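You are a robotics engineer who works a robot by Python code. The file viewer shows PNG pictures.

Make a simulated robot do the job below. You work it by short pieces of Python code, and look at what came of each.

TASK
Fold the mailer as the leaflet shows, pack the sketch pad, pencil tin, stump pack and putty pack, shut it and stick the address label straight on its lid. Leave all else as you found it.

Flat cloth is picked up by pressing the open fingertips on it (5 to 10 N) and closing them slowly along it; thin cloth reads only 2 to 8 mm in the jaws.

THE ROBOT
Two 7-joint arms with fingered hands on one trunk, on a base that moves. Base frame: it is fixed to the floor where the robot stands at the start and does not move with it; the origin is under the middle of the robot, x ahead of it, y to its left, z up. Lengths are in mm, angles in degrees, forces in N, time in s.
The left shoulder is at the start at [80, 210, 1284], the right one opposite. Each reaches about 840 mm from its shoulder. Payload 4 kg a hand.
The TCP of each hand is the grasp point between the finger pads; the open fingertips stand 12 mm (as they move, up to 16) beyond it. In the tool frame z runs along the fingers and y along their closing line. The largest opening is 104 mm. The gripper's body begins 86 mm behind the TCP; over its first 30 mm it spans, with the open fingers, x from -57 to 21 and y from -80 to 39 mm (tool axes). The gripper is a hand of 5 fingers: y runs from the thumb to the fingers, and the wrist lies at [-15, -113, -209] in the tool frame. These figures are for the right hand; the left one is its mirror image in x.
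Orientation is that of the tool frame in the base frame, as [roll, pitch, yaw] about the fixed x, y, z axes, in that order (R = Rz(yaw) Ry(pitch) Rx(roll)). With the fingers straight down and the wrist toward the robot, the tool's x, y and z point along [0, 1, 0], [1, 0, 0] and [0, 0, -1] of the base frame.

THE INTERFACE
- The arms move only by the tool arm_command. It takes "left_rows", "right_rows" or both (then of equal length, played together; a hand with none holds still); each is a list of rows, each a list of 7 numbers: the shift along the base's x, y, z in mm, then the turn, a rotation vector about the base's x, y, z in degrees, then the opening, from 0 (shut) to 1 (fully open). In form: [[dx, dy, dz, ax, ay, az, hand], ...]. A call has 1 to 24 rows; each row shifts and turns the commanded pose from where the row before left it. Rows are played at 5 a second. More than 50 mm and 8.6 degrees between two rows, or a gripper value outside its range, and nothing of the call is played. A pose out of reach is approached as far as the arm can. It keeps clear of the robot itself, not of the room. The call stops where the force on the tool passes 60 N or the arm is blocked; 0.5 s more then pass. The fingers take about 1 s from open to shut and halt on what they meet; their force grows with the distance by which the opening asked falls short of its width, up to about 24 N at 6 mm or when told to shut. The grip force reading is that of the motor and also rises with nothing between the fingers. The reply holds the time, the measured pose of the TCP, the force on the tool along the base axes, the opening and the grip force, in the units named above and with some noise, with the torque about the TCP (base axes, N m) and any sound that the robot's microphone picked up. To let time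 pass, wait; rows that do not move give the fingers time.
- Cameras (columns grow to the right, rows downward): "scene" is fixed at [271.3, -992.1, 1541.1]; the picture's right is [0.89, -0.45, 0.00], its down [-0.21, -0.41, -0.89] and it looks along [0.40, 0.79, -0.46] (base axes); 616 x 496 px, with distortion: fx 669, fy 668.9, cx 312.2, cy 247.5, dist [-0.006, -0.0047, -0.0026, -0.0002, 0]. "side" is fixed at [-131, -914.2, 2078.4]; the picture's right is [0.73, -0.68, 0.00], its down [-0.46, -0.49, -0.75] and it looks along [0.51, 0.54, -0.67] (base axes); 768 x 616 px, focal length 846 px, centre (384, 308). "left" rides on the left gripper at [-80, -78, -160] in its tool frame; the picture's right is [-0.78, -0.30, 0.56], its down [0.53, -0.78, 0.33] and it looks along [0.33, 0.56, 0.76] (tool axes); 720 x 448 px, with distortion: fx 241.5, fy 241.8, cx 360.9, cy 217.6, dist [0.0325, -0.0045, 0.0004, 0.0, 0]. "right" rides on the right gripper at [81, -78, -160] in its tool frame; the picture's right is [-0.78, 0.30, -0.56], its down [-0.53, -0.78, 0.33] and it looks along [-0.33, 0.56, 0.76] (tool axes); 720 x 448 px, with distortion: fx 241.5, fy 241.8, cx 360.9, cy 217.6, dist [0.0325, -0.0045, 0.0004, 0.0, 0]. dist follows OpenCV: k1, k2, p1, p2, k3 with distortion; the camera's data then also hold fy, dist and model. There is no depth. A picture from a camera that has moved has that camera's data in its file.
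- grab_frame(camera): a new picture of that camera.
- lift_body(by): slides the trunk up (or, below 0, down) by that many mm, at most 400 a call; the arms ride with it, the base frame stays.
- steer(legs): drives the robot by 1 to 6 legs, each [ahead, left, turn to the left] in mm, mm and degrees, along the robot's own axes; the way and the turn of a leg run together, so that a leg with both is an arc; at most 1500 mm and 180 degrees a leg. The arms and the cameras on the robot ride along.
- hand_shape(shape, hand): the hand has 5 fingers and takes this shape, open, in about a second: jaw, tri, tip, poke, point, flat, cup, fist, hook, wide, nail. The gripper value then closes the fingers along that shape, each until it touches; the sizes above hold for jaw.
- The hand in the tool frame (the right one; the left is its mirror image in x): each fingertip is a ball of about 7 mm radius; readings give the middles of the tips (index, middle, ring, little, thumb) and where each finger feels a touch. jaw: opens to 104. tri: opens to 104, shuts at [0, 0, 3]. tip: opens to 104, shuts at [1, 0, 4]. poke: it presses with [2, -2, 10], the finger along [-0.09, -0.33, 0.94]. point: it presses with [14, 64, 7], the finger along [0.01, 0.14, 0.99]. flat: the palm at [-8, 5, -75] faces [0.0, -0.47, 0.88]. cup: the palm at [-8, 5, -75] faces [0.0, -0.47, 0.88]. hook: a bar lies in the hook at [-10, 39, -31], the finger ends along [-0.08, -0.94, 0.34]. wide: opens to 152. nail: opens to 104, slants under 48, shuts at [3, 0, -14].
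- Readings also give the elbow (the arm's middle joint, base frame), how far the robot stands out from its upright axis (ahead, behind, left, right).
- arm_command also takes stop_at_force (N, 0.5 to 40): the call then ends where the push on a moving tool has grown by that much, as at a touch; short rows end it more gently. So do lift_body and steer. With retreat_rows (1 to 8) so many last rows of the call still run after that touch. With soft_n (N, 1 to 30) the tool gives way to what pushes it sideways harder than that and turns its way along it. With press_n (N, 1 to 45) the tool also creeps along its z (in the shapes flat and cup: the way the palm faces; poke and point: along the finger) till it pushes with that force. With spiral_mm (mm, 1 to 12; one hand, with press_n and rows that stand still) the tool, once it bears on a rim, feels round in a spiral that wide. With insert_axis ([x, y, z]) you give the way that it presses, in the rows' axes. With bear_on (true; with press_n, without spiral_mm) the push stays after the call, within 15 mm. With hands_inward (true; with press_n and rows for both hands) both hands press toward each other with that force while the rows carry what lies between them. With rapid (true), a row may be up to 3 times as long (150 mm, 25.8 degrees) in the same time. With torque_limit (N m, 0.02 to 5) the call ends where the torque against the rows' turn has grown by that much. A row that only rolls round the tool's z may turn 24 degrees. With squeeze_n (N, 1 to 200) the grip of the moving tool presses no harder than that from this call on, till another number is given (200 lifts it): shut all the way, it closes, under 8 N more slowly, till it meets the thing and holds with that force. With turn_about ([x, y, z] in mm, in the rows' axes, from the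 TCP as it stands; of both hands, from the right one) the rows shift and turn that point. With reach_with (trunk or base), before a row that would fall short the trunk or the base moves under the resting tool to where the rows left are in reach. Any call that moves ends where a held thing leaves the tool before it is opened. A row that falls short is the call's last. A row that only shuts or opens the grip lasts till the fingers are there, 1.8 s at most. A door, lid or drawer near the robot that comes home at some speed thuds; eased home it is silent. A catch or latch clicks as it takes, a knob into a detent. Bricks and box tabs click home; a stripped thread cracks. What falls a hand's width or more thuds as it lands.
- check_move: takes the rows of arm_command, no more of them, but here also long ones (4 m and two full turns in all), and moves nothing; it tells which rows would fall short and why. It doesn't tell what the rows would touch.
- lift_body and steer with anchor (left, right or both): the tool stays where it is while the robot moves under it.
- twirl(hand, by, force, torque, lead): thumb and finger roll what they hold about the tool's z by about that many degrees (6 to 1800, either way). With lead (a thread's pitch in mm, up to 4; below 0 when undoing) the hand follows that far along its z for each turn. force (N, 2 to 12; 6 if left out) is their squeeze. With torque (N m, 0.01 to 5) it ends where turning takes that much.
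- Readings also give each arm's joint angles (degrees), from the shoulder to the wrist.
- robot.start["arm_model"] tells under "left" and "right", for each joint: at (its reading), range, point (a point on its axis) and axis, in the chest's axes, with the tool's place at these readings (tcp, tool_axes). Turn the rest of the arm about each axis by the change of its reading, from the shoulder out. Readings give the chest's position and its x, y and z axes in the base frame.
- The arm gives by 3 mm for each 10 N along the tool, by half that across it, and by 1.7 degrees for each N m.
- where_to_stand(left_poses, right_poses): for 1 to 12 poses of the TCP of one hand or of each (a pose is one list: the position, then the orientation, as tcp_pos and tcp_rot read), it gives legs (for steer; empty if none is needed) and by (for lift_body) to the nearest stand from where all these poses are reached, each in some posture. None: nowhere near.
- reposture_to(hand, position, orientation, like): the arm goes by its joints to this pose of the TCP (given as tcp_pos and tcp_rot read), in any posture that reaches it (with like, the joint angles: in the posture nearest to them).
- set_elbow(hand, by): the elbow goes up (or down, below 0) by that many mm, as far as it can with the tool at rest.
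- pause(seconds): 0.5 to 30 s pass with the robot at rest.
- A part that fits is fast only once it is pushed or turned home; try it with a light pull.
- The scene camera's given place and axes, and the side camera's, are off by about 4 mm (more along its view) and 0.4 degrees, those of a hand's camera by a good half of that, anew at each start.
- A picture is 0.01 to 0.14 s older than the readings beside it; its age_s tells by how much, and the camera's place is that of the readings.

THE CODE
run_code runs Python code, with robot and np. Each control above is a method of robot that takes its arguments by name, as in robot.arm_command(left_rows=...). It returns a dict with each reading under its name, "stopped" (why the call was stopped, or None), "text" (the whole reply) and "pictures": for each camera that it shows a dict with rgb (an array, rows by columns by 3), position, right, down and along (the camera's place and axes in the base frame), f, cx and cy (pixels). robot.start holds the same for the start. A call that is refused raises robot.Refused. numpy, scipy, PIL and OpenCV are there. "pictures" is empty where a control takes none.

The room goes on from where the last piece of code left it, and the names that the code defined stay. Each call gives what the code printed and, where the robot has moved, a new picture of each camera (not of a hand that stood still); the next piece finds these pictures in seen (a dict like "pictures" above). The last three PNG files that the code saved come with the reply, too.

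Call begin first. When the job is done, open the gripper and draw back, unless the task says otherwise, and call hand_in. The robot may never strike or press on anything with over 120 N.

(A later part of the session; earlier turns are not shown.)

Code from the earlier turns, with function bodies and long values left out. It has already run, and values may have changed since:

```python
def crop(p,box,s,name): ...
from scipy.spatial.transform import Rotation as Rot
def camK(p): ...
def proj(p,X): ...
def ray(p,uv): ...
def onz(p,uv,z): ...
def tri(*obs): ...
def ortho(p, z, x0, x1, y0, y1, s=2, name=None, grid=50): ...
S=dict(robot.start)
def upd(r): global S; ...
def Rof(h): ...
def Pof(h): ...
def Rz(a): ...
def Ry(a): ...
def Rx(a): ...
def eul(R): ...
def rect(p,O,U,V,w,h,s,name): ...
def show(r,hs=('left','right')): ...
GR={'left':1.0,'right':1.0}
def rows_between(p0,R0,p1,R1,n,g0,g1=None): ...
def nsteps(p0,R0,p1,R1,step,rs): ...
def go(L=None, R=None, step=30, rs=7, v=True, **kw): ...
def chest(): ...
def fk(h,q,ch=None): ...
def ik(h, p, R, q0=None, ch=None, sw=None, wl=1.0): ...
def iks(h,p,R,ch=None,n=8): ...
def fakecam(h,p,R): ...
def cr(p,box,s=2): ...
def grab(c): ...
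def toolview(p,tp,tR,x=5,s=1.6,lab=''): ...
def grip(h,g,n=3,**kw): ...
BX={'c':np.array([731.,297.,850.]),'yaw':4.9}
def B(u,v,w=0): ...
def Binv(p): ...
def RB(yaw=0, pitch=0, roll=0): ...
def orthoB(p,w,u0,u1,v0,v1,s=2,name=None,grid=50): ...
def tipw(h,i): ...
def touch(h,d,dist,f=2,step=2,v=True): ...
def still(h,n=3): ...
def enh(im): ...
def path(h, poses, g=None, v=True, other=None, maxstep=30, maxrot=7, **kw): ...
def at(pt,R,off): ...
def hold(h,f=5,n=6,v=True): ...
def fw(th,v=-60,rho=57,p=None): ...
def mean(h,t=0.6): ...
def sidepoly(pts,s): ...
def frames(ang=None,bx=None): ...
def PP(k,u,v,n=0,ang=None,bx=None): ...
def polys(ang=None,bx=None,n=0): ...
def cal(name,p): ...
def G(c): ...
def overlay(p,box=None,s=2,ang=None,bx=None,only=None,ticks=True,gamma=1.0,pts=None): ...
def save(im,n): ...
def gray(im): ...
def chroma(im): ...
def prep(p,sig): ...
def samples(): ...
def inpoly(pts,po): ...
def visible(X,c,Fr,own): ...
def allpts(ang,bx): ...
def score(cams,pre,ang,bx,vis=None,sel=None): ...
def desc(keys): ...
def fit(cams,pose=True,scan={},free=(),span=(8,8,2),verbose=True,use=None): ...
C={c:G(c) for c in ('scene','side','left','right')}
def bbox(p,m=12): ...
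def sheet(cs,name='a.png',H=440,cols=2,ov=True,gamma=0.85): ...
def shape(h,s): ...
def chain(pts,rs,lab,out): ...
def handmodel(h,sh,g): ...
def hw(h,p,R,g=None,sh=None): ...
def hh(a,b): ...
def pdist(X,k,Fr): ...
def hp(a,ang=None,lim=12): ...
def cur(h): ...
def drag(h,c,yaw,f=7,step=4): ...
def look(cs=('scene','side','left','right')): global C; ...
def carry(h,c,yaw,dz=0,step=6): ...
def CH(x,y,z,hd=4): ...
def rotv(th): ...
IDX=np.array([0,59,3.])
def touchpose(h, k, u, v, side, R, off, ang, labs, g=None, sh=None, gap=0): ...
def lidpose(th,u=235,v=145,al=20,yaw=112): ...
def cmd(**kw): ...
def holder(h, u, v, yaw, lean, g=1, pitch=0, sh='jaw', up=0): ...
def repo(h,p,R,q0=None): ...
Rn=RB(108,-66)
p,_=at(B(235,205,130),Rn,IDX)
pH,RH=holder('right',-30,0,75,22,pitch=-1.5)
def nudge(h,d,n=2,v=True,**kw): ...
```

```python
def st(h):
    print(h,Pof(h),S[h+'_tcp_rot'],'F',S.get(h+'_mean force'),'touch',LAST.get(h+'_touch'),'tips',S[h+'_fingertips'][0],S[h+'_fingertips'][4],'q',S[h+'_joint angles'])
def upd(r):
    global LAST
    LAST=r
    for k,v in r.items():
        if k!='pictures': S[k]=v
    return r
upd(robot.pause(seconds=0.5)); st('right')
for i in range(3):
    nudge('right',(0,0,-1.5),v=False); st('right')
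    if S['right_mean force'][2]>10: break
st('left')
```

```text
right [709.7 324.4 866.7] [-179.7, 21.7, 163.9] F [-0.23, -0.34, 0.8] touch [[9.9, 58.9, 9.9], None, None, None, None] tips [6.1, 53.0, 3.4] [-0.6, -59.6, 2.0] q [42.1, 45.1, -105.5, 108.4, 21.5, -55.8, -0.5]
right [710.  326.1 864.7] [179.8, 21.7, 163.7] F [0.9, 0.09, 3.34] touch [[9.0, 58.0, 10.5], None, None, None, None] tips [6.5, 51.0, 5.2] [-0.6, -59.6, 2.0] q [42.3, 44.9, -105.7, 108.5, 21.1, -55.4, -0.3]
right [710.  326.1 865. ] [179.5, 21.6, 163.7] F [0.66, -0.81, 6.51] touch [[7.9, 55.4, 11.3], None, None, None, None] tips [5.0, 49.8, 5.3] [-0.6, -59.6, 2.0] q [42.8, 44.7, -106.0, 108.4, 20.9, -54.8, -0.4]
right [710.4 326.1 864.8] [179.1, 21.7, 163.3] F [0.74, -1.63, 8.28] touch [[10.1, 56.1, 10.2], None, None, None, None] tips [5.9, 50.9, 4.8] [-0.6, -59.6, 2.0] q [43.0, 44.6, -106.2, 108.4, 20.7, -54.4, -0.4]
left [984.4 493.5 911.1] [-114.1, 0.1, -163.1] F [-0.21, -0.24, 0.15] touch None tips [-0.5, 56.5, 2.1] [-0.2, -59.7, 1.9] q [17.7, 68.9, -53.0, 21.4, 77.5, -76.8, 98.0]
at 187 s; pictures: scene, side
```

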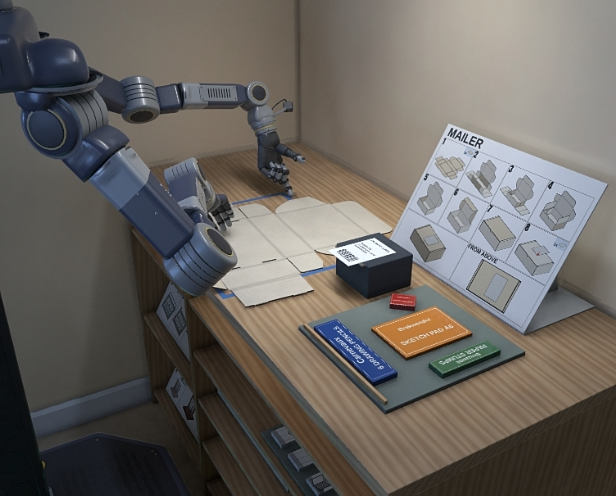

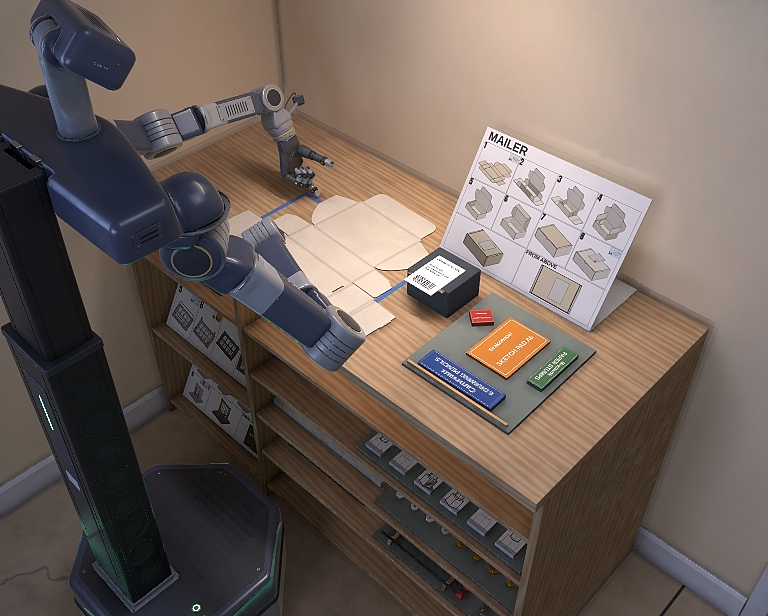

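```python
def turn(h,axis,deg,about,n=2,shift=(0,0,0)):
    a=np.array(axis,float); a=a/np.linalg.norm(a)*deg/n
    return cmd(**{h+'_rows':[[*(np.array(shift)/n).tolist(),*a.tolist(),GR[h]]]*n+[[0,0,0,0,0,0,GR[h]]]*3},turn_about=(np.array(about)-Pof(h)).tolist())
ax=np.cross(Rof('right')[:,1],[0,0,1])
turn('right',ax,2.5,tipw('right',0)); st('right')
nudge('left',(0,0,-1.5),v=False); st('left'); print(Binv(tipw('left',0)))
d=Rof('left')[:,2].copy(); d[2]=0; d/=np.linalg.norm(d)
for i in range(4):
    r=touch('left',d,6,3,1.5,v=False); nudge('left',(0,0,0),v=False); st('left'); print(Binv(tipw('left',0)),r['stopped'] is not None)
    if r['stopped']: break
crop(grab('left'),(290,150,430,260),7,'a.png')
```

```text
right [710.  327.  863.1] [176.7, 21.7, 162.3] F [1.13, -0.05, 8.72] touch [[9.3, 55.3, 11.3], None, None, None, [1.7, -60.5, 6.8]] tips [5.5, 50.0, 5.1] [-1.1, -60.6, 0.6] q [46.0, 43.6, -108.3, 108.6, 19.2, -51.2, -0.3]
left [982.3 495.2 910.3] [-114.2, 0.1, -163.2] F [-0.38, 0.16, 2.7] touch [[-4.5, 63.9, 7.4], None, None, None, None] tips [-0.5, 56.5, 2.1] [-0.2, -59.7, 1.9] q [17.6, 68.9, -52.9, 21.0, 77.5, -76.7, 97.9]
[233.3 196.8   7.9]
left [983.6 494.4 911.2] [-114.4, 0.1, -163.1] F [-1.45, 0.51, 6.79] touch [[-4.6, 65.5, 6.9], None, None, None, None] tips [-0.1, 58.0, 2.0] [-0.2, -59.7, 1.9] q [17.2, 69.2, -52.8, 20.6, 77.3, -76.7, 98.0]
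[234.  196.8   7.6] True
at 193 s; pictures: scene, right, left, side, a.png
```

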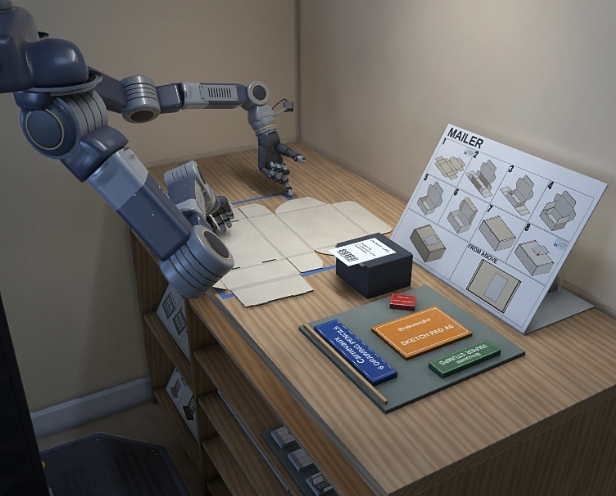

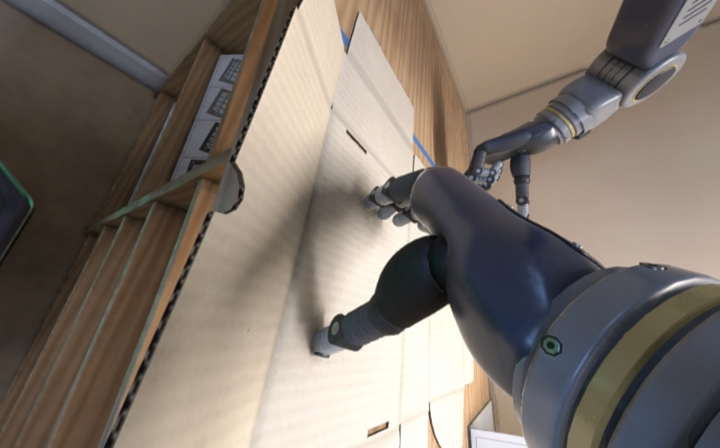

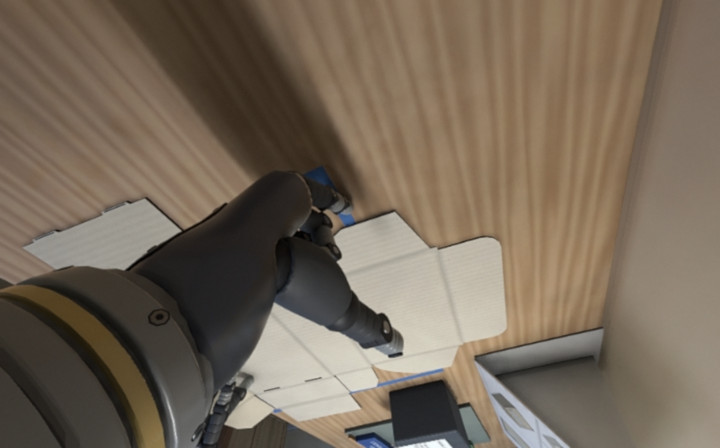

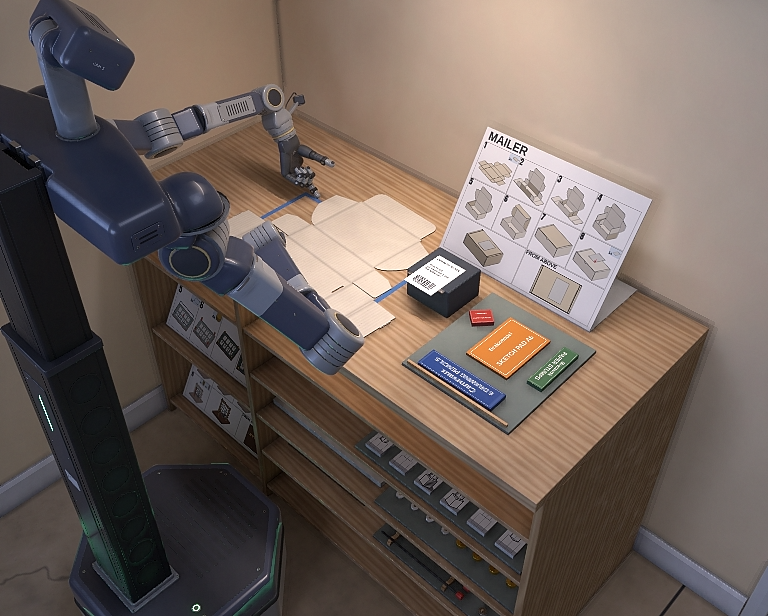

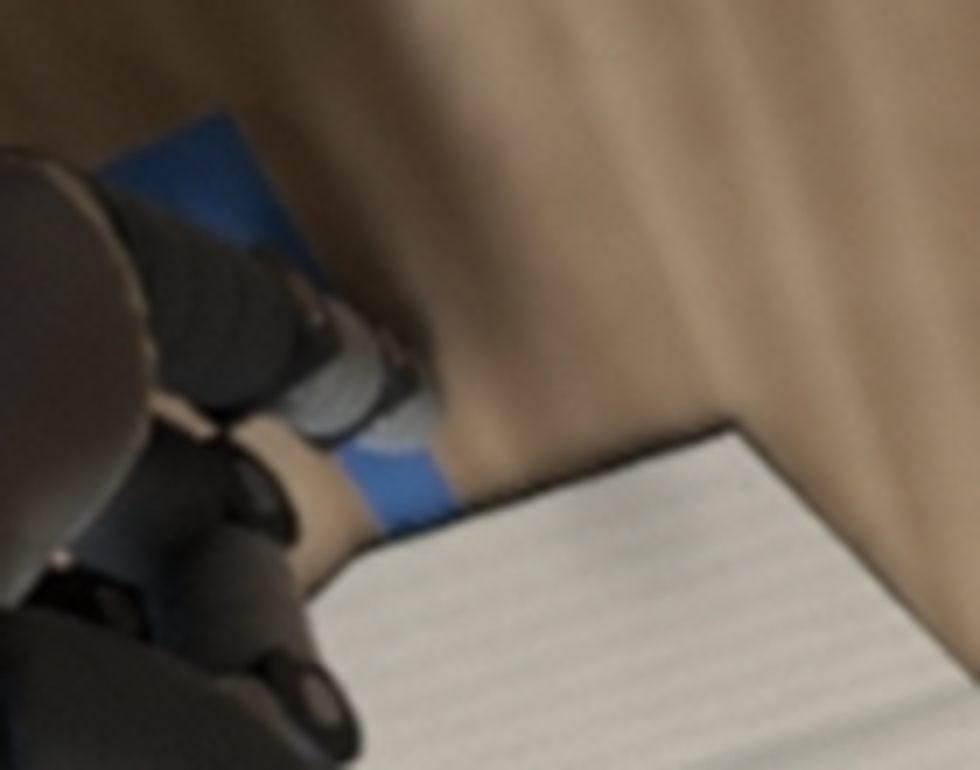

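```python
nudge('left',(0,0,8),v=False)
Rn=RB(105,-80)
go(L=at(B(240,192,14),Rn,[0,57,2]),v=False); print(hp(cur('left')))
touch('left',(0,0,-1),12,1.2,0.7,v=False); nudge('left',(0,0,0),v=False); st('left'); print(Binv(tipw('left',0)))
d=Rof('left')[:,2].copy(); d[2]=0; d/=np.linalg.norm(d)
def creep(h,d,n,step=2,fz=1.2,fmax=3.5,i0=0):
    for i in range(n):
        F=np.array(S[h+'_mean force']); dz=np.clip((F[2]-fz)*0.25,-0.5,1.0)
        r=nudge(h,d*step+[0,0,dz],n=1,v=False); F=np.array(r[h+'_mean force'])
        print(Binv(tipw(h,i0)),F.round(1),round(F@d,1),r.get(h+'_touch') and r[h+'_touch'][i0],S[h+'_fingertips'][i0])
        if -F@d>fmax: break
creep('left',d,11)
crop(grab('left'),(290,150,430,260),7,'a.png')
```

```text
table/index:6
left [984.2 501.6 916.5] [-101.5, 0.0, -165.8] F [0.16, -0.27, 0.95] touch [[-4.3, 64.4, 8.2], None, None, None, None] tips [-0.5, 58.0, 2.1] [-0.2, -59.7, 1.9] q [14.4, 71.8, -43.4, 2.4, 85.5, -78.5, 77.9]
[239.  192.1   9.2]
[240.4 190.5   8.2] [0.1 0.1 0.8] -0.0 None [-0.5, 58.0, 2.1]
[238.7 187.8   6.3] [0.1 0.1 0.8] -0.1 [-3.6, 64.5, 7.0] [0.2, 57.6, 2.8]
[240.2 185.7   6.9] [ 0.  -0.1  0.3] 0.1 [-3.8, 63.8, 6.6] [0.2, 57.6, 2.8]
[239.4 184.4   7. ] [-0.2  0.7  1.8] -0.7 [-3.4, 64.6, 7.2] [0.2, 57.6, 2.8]
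[240.9 183.5   6.4] [-0.2  1.5  3.9] -1.5 [-4.5, 66.3, 7.1] [0.1, 60.2, 2.1]
[241.3 182.6   6.8] [-0.5  1.1  2.8] -1.2 [-3.9, 66.6, 6.5] [0.1, 60.2, 2.1]
[244.2 178.5   9.4] [ 0.  -0.1  0. ] 0.1 None [-1.0, 58.0, 2.5]
[244.2 176.2   7.5] [-0.4 -0.1  0.4] -0.0 None [-1.0, 58.0, 2.5]
[243.4 175.2   9. ] [0.2 0.8 0.6] -0.8 [0.8, 62.0, 7.2] [-1.0, 58.0, 2.5]
[243.3 173.1   8. ] [0.1 0.7 1.4] -0.7 [0.8, 63.4, 7.5] [0.9, 57.7, 2.2]
[243.3 172.3   8.4] [0.2 1.2 2.1] -1.2 [0.2, 63.6, 7.3] [0.9, 57.7, 2.2]
at 215 s; pictures: scene, right, left, side, a.png
```

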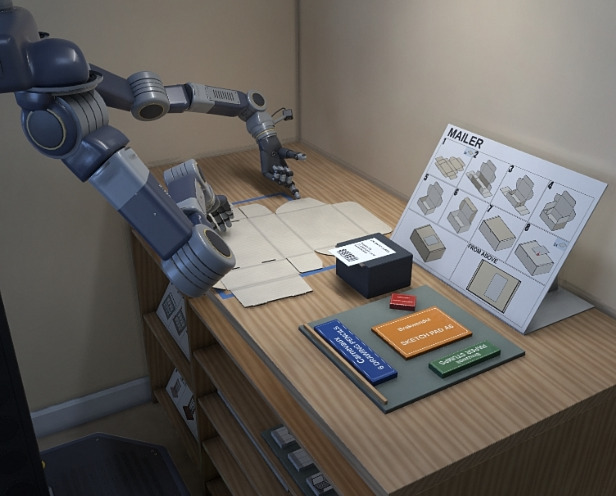

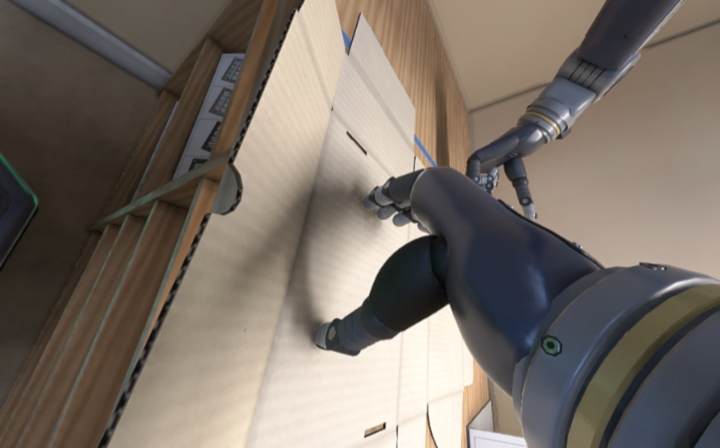

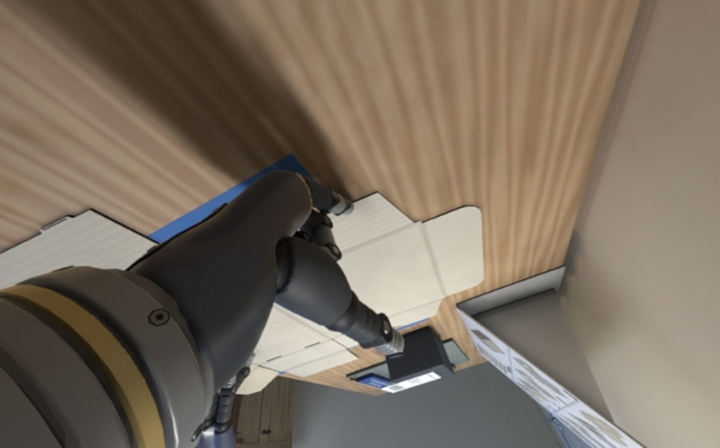

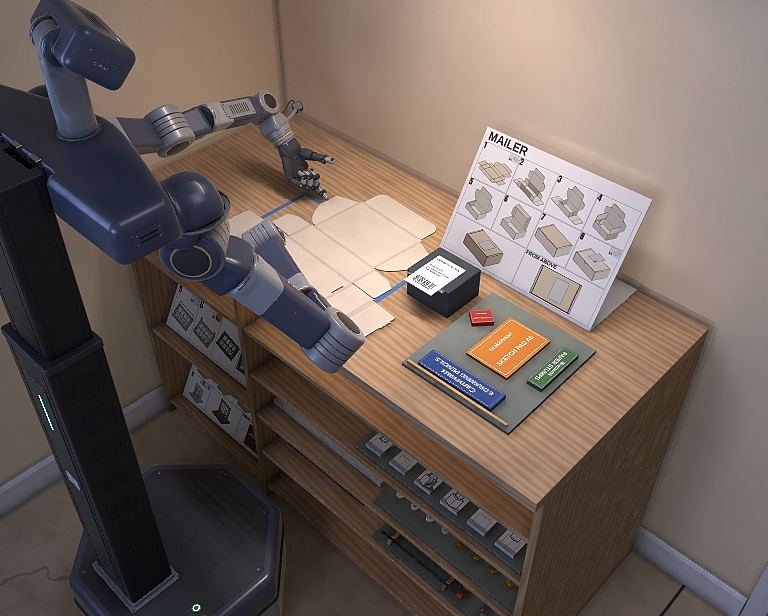

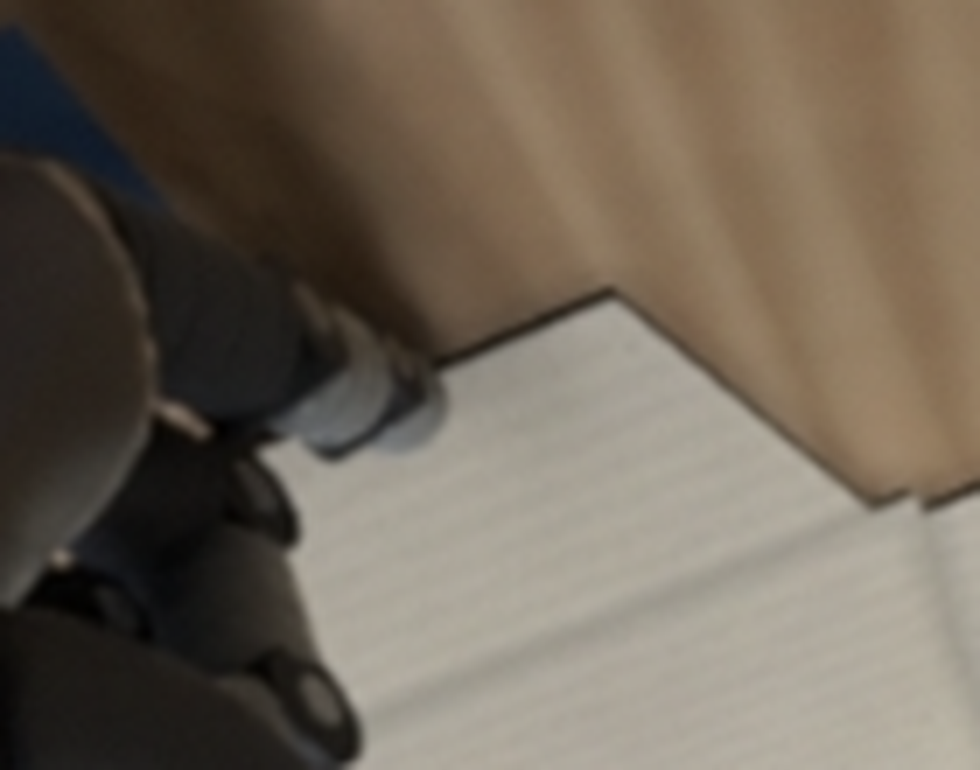

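```python
st('right')
nudge('left',(0,0,12),v=False)
Rn=RB(128,-79)
go(L=at(B(182,172,20),Rn,[0,57,2]),v=False); go(L=at(B(182,172,13),Rn,[0,57,2]),v=False); print(hp(cur('left')),S['left_joint angles'])
touch('left',(0,0,-1),12,1.2,0.7,v=False); nudge('left',(0,0,0),v=False); st('left'); print(Binv(tipw('left',0)))
d=Rof('left')[:,2].copy(); d[2]=0; d/=np.linalg.norm(d)
def slide(h,d,n,step=3,fz=2,fmax=4,i0=0):
    for i in range(n):
        r=cmd(**{h+'_rows':[[*(d*step/3).tolist(),0,0,0,GR[h]]]*3+[[0,0,0,0,0,0,GR[h]]]*3},press_n=fz,insert_axis=[0,0,-1]); F=np.array(r[h+'_mean force'])
        print(Binv(tipw(h,i0)),F.round(1),round(F@d,1),r.get(h+'_touch') and r[h+'_touch'][i0],S[h+'_fingertips'][i0])
        if -F@d>fmax: break
slide('left',d,7)
crop(grab('left'),(290,150,430,260),5,'a.png')
```

```text
right [708.9 324.6 863.7] [178.6, 21.8, 163.1] F [0.16, -0.15, 2.52] touch [None, None, None, None, [5.3, -62.8, 7.5]] tips [6.4, 58.0, 2.2] [0.5, -56.2, 1.4] q [44.1, 44.2, -107.0, 108.6, 20.1, -53.7, -0.4]
table/index:6 DL/index:11 [39.4, 44.0, -52.6, 66.9, 66.1, -68.1, 127.3]
left [930.7 484.9 915.9] [-100.7, 0.1, -143.1] F [0.35, -0.16, 0.47] touch None tips [-0.5, 57.4, 3.7] [-0.2, -59.7, 1.9] q [39.3, 43.5, -52.5, 66.4, 65.9, -67.7, 126.6]
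[184.  171.1   8.8]
[183.  168.5   8.5] [-0.1  0.3  1.2] -0.3 [-3.9, 62.8, 7.6] [0.0, 55.4, 2.8]
[185.9 166.9   8.9] [-0.7  0.2  3. ] -0.6 None [-0.6, 56.2, 2.2]
[186.7 164.6   8.6] [0.3 0.2 1.8] -0.0 [-3.9, 62.9, 6.3] [0.2, 55.9, 2.7]
[189.7 162.2   8.9] [-1.   0.7  3.1] -1.2 [-2.7, 64.6, 6.6] [0.0, 57.5, 2.3]
[191.9 159.8   8.2] [-0.2  0.5  1.7] -0.5 None [-0.5, 58.1, 2.1]
[191.8 158.2   7.8] [-0.1  0.4  1.1] -0.4 None [0.7, 55.7, 1.7]
[195.5 154.5   7.9] [-1.   0.3  3.5] -0.8 [-2.0, 63.2, 7.0] [-0.7, 57.1, 3.3]
at 237 s; pictures: scene, right, left, side, a.png
```

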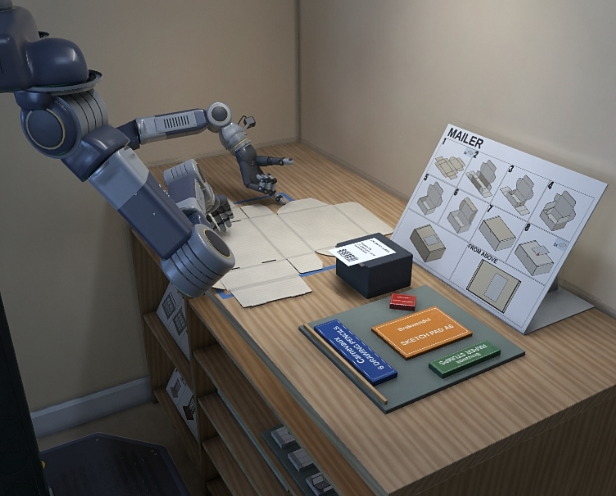

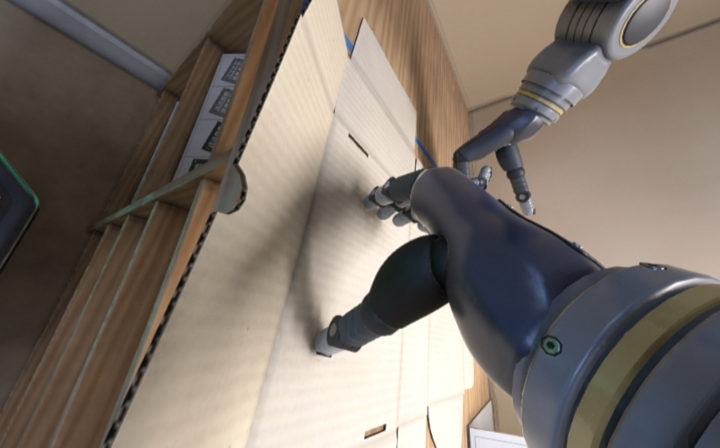

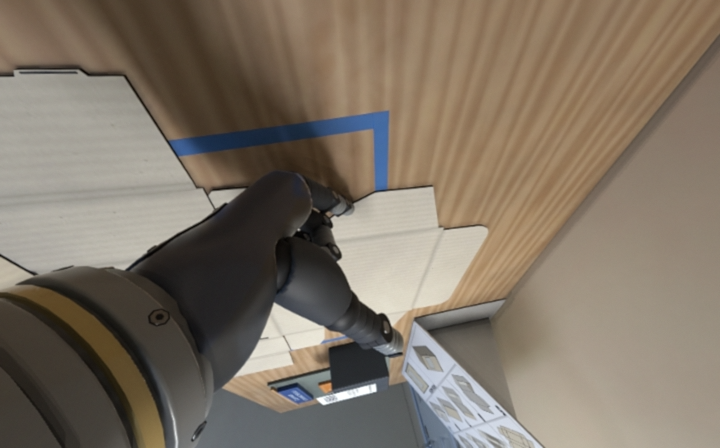

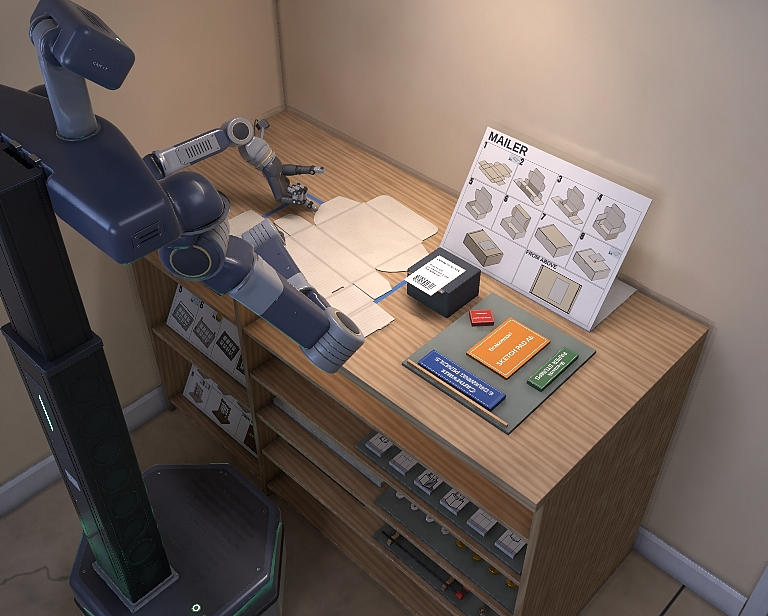

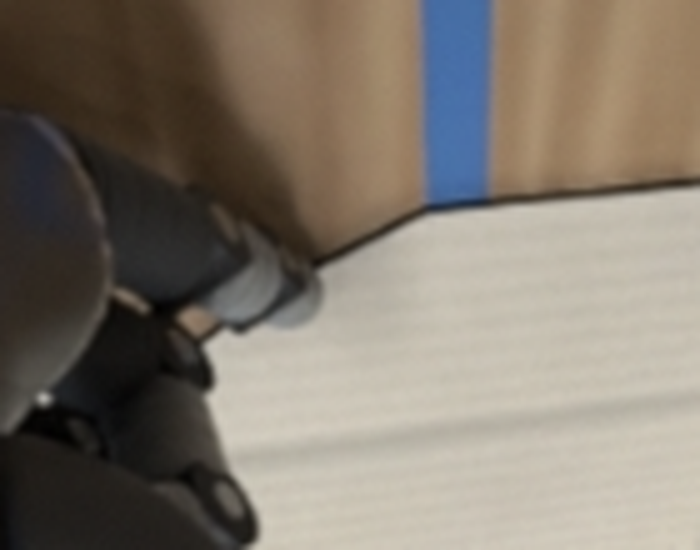

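```python
def hold(h,f=10,n=8):
    r=cmd(**{h+'_rows':[[0,0,0,0,0,0,GR[h]]]*n},press_n=f,bear_on=True,insert_axis=[0,0,-1]); st(h); return r
hold('right',10)
slide('left',d,4,step=2,fz=2,fmax=3.5); st('right'); print(LAST.get('right_still pressing with'))
crop(grab('left'),(290,150,430,260),5,'a.png')
```

```text
right [709.4 326.1 863.9] [178.1, 21.9, 162.8] F [0.48, -0.13, 8.86] touch [[10.4, 61.0, 7.5], None, None, None, [2.1, -66.3, 7.3]] tips [6.4, 56.5, 2.6] [0.8, -60.8, 1.7] q [44.5, 43.7, -107.4, 108.0, 19.5, -52.5, -0.4]
[194.7 153.8   8.4] [-0.4  0.1  3. ] -0.3 [-3.7, 67.9, 6.3] [0.1, 60.3, 2.2]
[200.6 149.1  14.6] [-0.7  1.2  0.3] -1.4 None [-1.2, 53.1, 4.4]
[197.8 150.5  11.3] [0.1 0.2 2.9] -0.2 [-4.5, 63.7, 6.3] [0.1, 57.0, 2.4]
[197.9 150.6  11. ] [-0.3  0.7  4.2] -0.7 [-3.6, 67.4, 5.9] [0.1, 61.0, 0.5]
right [709.5 326.1 864.8] [178.0, 21.8, 162.8] F [0.79, -0.4, 9.42] touch [[9.9, 56.1, 10.2], None, None, None, [4.8, -63.2, 7.8]] tips [6.1, 50.0, 4.7] [1.4, -57.3, 1.8] q [44.4, 43.8, -107.2, 108.4, 19.8, -53.0, -0.4]
10
at 248 s; pictures: scene, right, left, side, a.png
```

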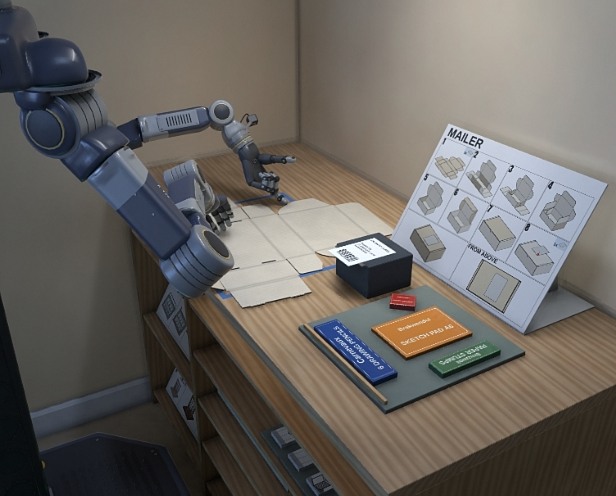

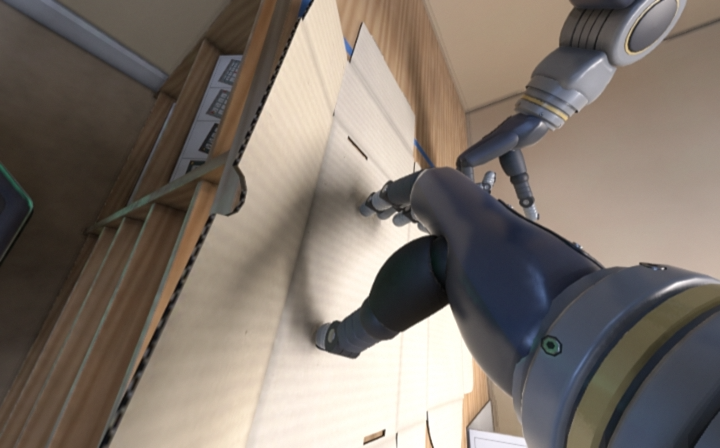

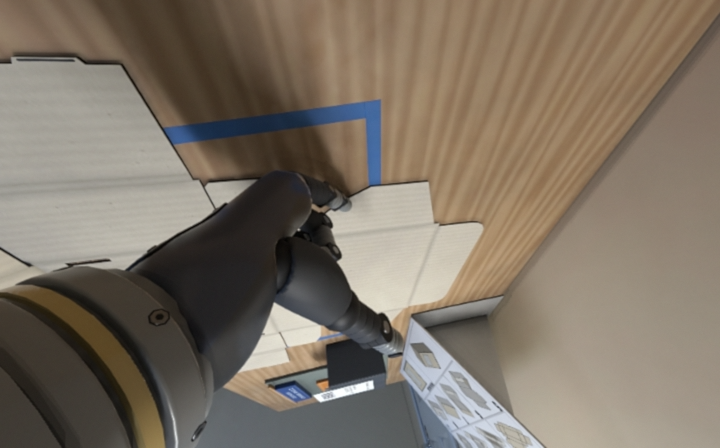

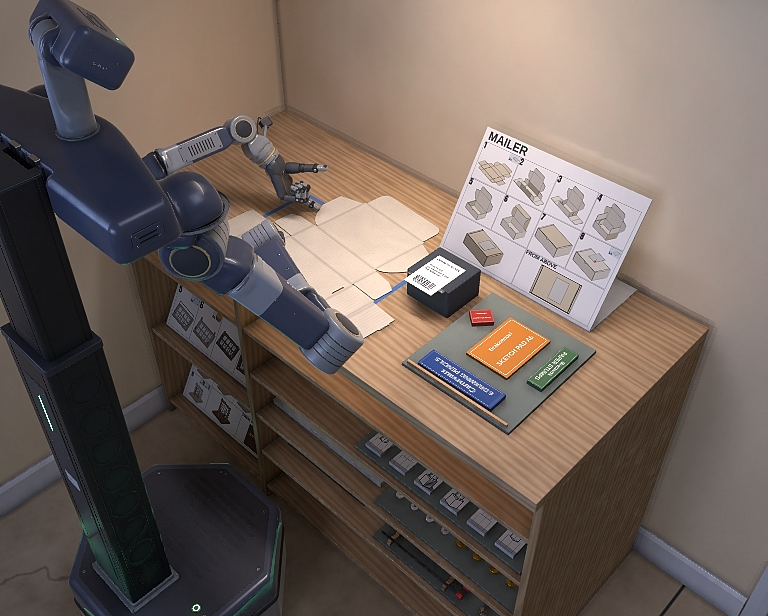

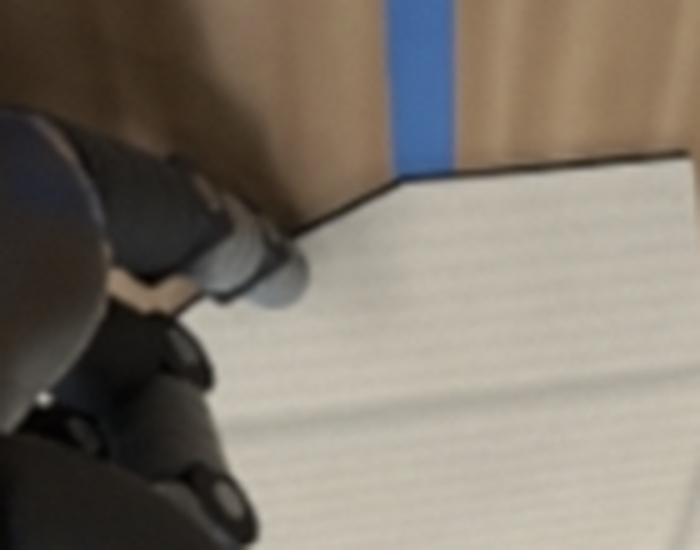

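```python
go(L=(Pof('left')+[-15,45,45],None),R=(Pof('right')+[0,-20,90],None),v=False)
fit(look(),free=['F'],span=(12,12,3))
def wallpinch(v,roll,tilt,rho=55):
    Rk,tk=frames()['F']; n=Rk[:,2]; z=Rk[:,0]; x=np.cross(n,z)
    R=np.array([x,n,z]).T; R=Rot.from_rotvec(n*np.radians(roll)).as_matrix()@Rot.from_rotvec(Rk[:,1]*np.radians(tilt)).as_matrix()@R
    return PP('F',-79.5-rho,v),R
for roll,tilt in [(0,20),(30,20),(45,20),(45,30)]:
    p,R=wallpinch(75,roll,tilt); print(roll,tilt,R[:,2].round(2),(p+R@[-15,-113,-209]).round(),hp(hw('right',p,R,0.2,'jaw')))
    for dz in (0,90): print('    ',ik('right',p+[0,0,dz],R,S['right_joint angles']))
```

```text
box [740.5 320.  850. ] -2.83 {'F': 26} score 823
0 20 [ 0.69 -0.03 -0.73] [389. 397. 949.] table/thumb:4 F/index:7 F/middle:7 F/ring:9 F/thumb:11
     (array([  33.9,   -8.2, -115. ,   82.6,  -88.2,  -86.9,   93.5]), 0.0, 28.1, array([354.,  98., 950.]))
     (array([  37. ,  -12.7, -117.3,   97.2,  -90.9,  -86.2,   76.3]), 0.0, 28.8, array([336., 113., 954.]))
30 20 [ 0.6   0.44 -0.67] [418. 280. 932.] table/thumb:3 F/index:7 F/middle:7 F/ring:9 F/thumb:11
     (array([  22.2,   33.1, -138.9,   97.2,  -61.6,  -89.6,  120.7]), 0.0, 8.1, array([ 556.,   25., 1005.]))
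     (array([  24.7,   34.3, -133.3,  114.2,  -59.6,  -90.5,  103.9]), 0.0, 13.7, array([ 556.,   15., 1008.]))
45 20 [ 0.47  0.64 -0.6 ] [452. 232. 914.] table/thumb:1 F/index:7 F/middle:7 F/ring:9 F/thumb:11
     (array([  24.2,   43.8, -147. ,   97.6,  -66.6,  -81.1,  136.9]), 2.6, 0.0, array([ 594.,    6., 1043.]))
     (array([  25.4,   51.3, -142.6,  115.8,  -60.3,  -82.5,  124.9]), 0.0, 4.4, array([ 614.,   -9., 1073.]))
45 30 [ 0.35  0.6  -0.72] [469. 230. 952.] F/index:5 F/middle:5 table/thumb:5 F/ring:7 F/thumb:9
     (array([  30.2,   47.4, -145.1,  105.1,  -58.5,  -69.3,  130.2]), 0.0, 1.9, array([ 594.,  -21., 1057.]))
     (array([  28.9,   54.5, -137.5,  122. ,  -46.9,  -73.2,  117.7]), 0.0, 9.5, array([ 615.,  -28., 1086.]))
at 253 s; pictures: scene, right, left, side
```

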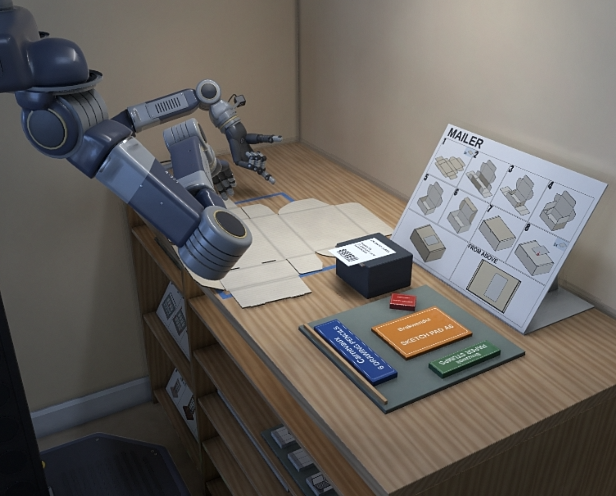

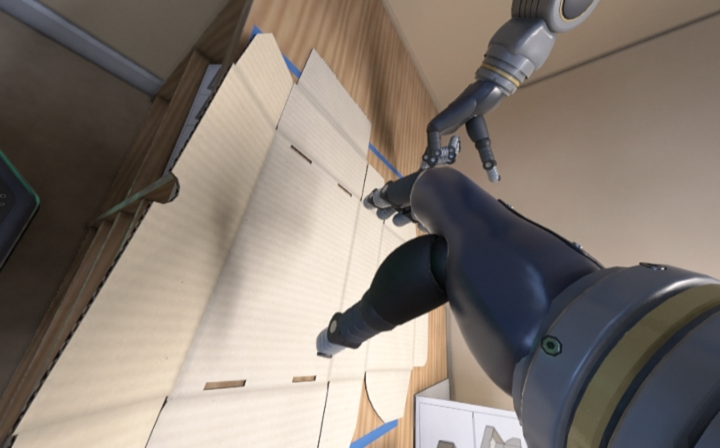

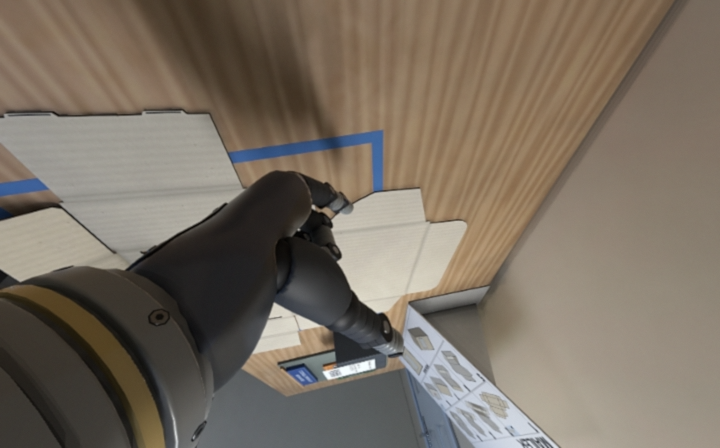

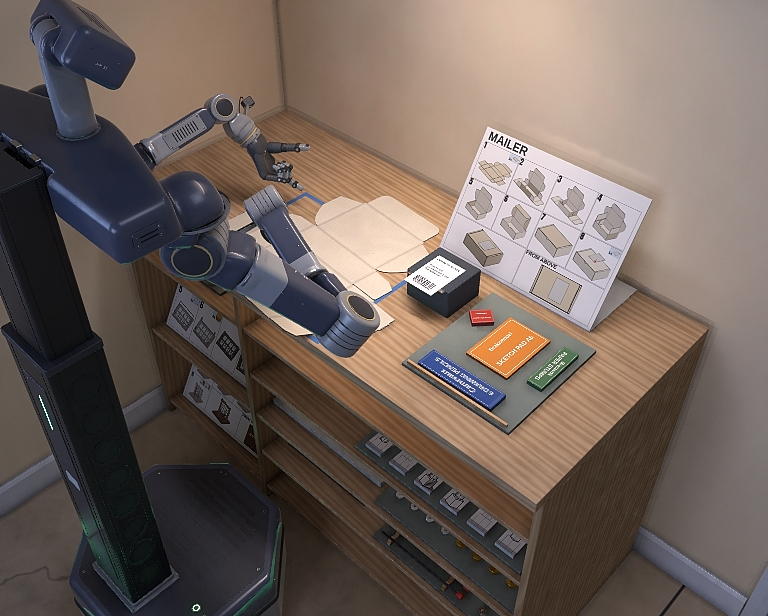

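```python
pg,Rg=wallpinch(75,0,24); pre,_=wallpinch(75,0,24,55+42)
print(hp(hw('right',pre,Rg,0.2,'jaw')))
grip('right',0.2,2)
go(R=([640,330,1010],RB(25,25)),v=False)
go(R=(pre+[-5,0,70],Rg),v=True); print(S['right_joint angles'],S['right_elbow'])
go(R=(pre,Rg),step=15,v=False); go(R=(pg,Rg),step=8); print(S['right_joint angles'],S['right_elbow'])
r=grip('right',0,6,squeeze_n=20); st('right')
```

```text
F/index:12 F/middle:12
R p=[573.2, 402.3, 964.6] rot=[140.5, 0.4, 87.0] F=[0.6, -0.3, 0.3] w=20.6 g=0.1
t=260.5 stopped=None right joints allow a turn about the tool's z of: [20.0, -230.0]
[35.5, -14.4, -122.0, 97.8, -89.6, -93.3, 75.0] [329.6, 117.4, 955.1]
R p=[613.8, 401.5, 877.0] rot=[140.3, -0.1, 87.1] F=[-0.5, 0.7, 1.1] w=20.6 g=0.0
t=263.6 stopped=None right joints allow a turn about the tool's z of: [30.0, -330.0]
[35.9, -8.5, -116.1, 85.3, -84.4, -86.1, 90.2] [353.6, 100.4, 947.0]
right [616.2 401.  879.3] [139.8, 0.1, 87.2] F [0.62, -0.16, 1.92] touch [[4.7, 2.0, 6.5], [-12.0, 3.3, 8.0], [-28.1, 0.8, 2.4], None, [0.2, -7.1, -5.8]] tips [4.9, 5.5, 3.8] [-0.6, -8.1, 2.1] q [35.9, -8.4, -116.1, 85.2, -84.9, -86.0, 90.1]
at 266 s; pictures: scene, right, side
```

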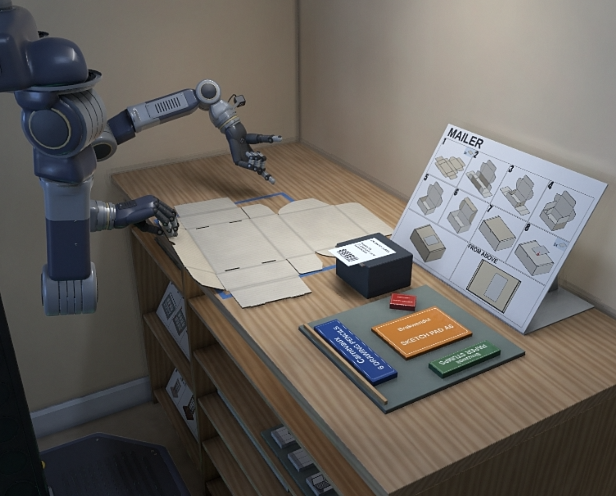

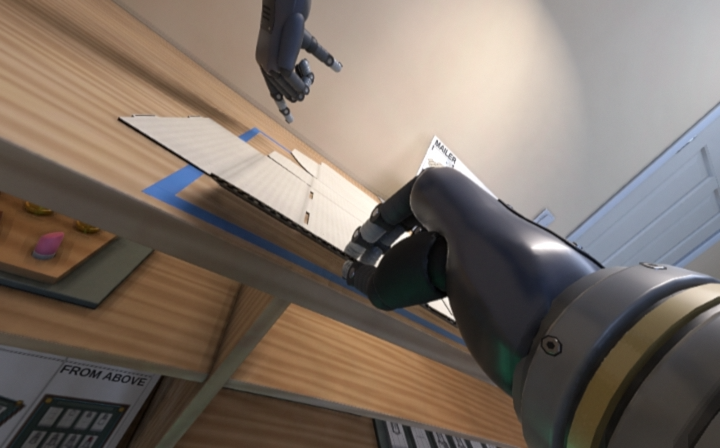

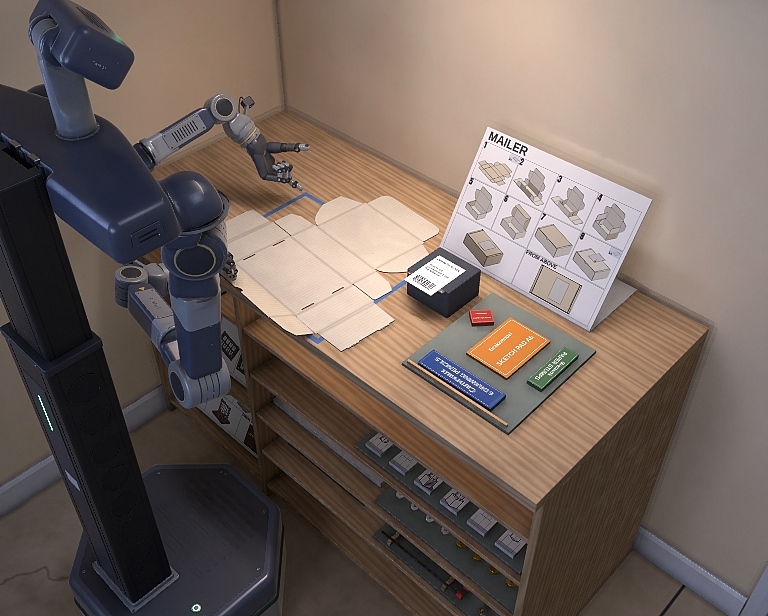

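```python
Rt=Rz(BX['yaw'])@Rx(7)@Ry(0)@Rz(-BX['yaw'])
go(R=(Pof('right')+[4,-4,70],Rt@Rof('right')),step=6,rs=1); print(mean('right',1))
look(); crop(C['scene'],(130,150,430,330),4,'a.png')
```

```text
R p=[618.3, 397.0, 946.1] rot=[140.4, -7.0, 87.3] F=[0.5, 0.0, 0.6] w=0.0 g=19.7
t=270.9 stopped=None right_touch: [[6.0, 1.4, 5.3], [-11.4, -0.5, 4.6], [-26.9, -2.5, 0.3], -, [1.1, -3.8, 0.6]] | right joints allow a turn about the tool's z of: [30.0, -340.0]
[0.14, -0.27, -0.17]
at 272 s; pictures: scene, right, side, a.png
```

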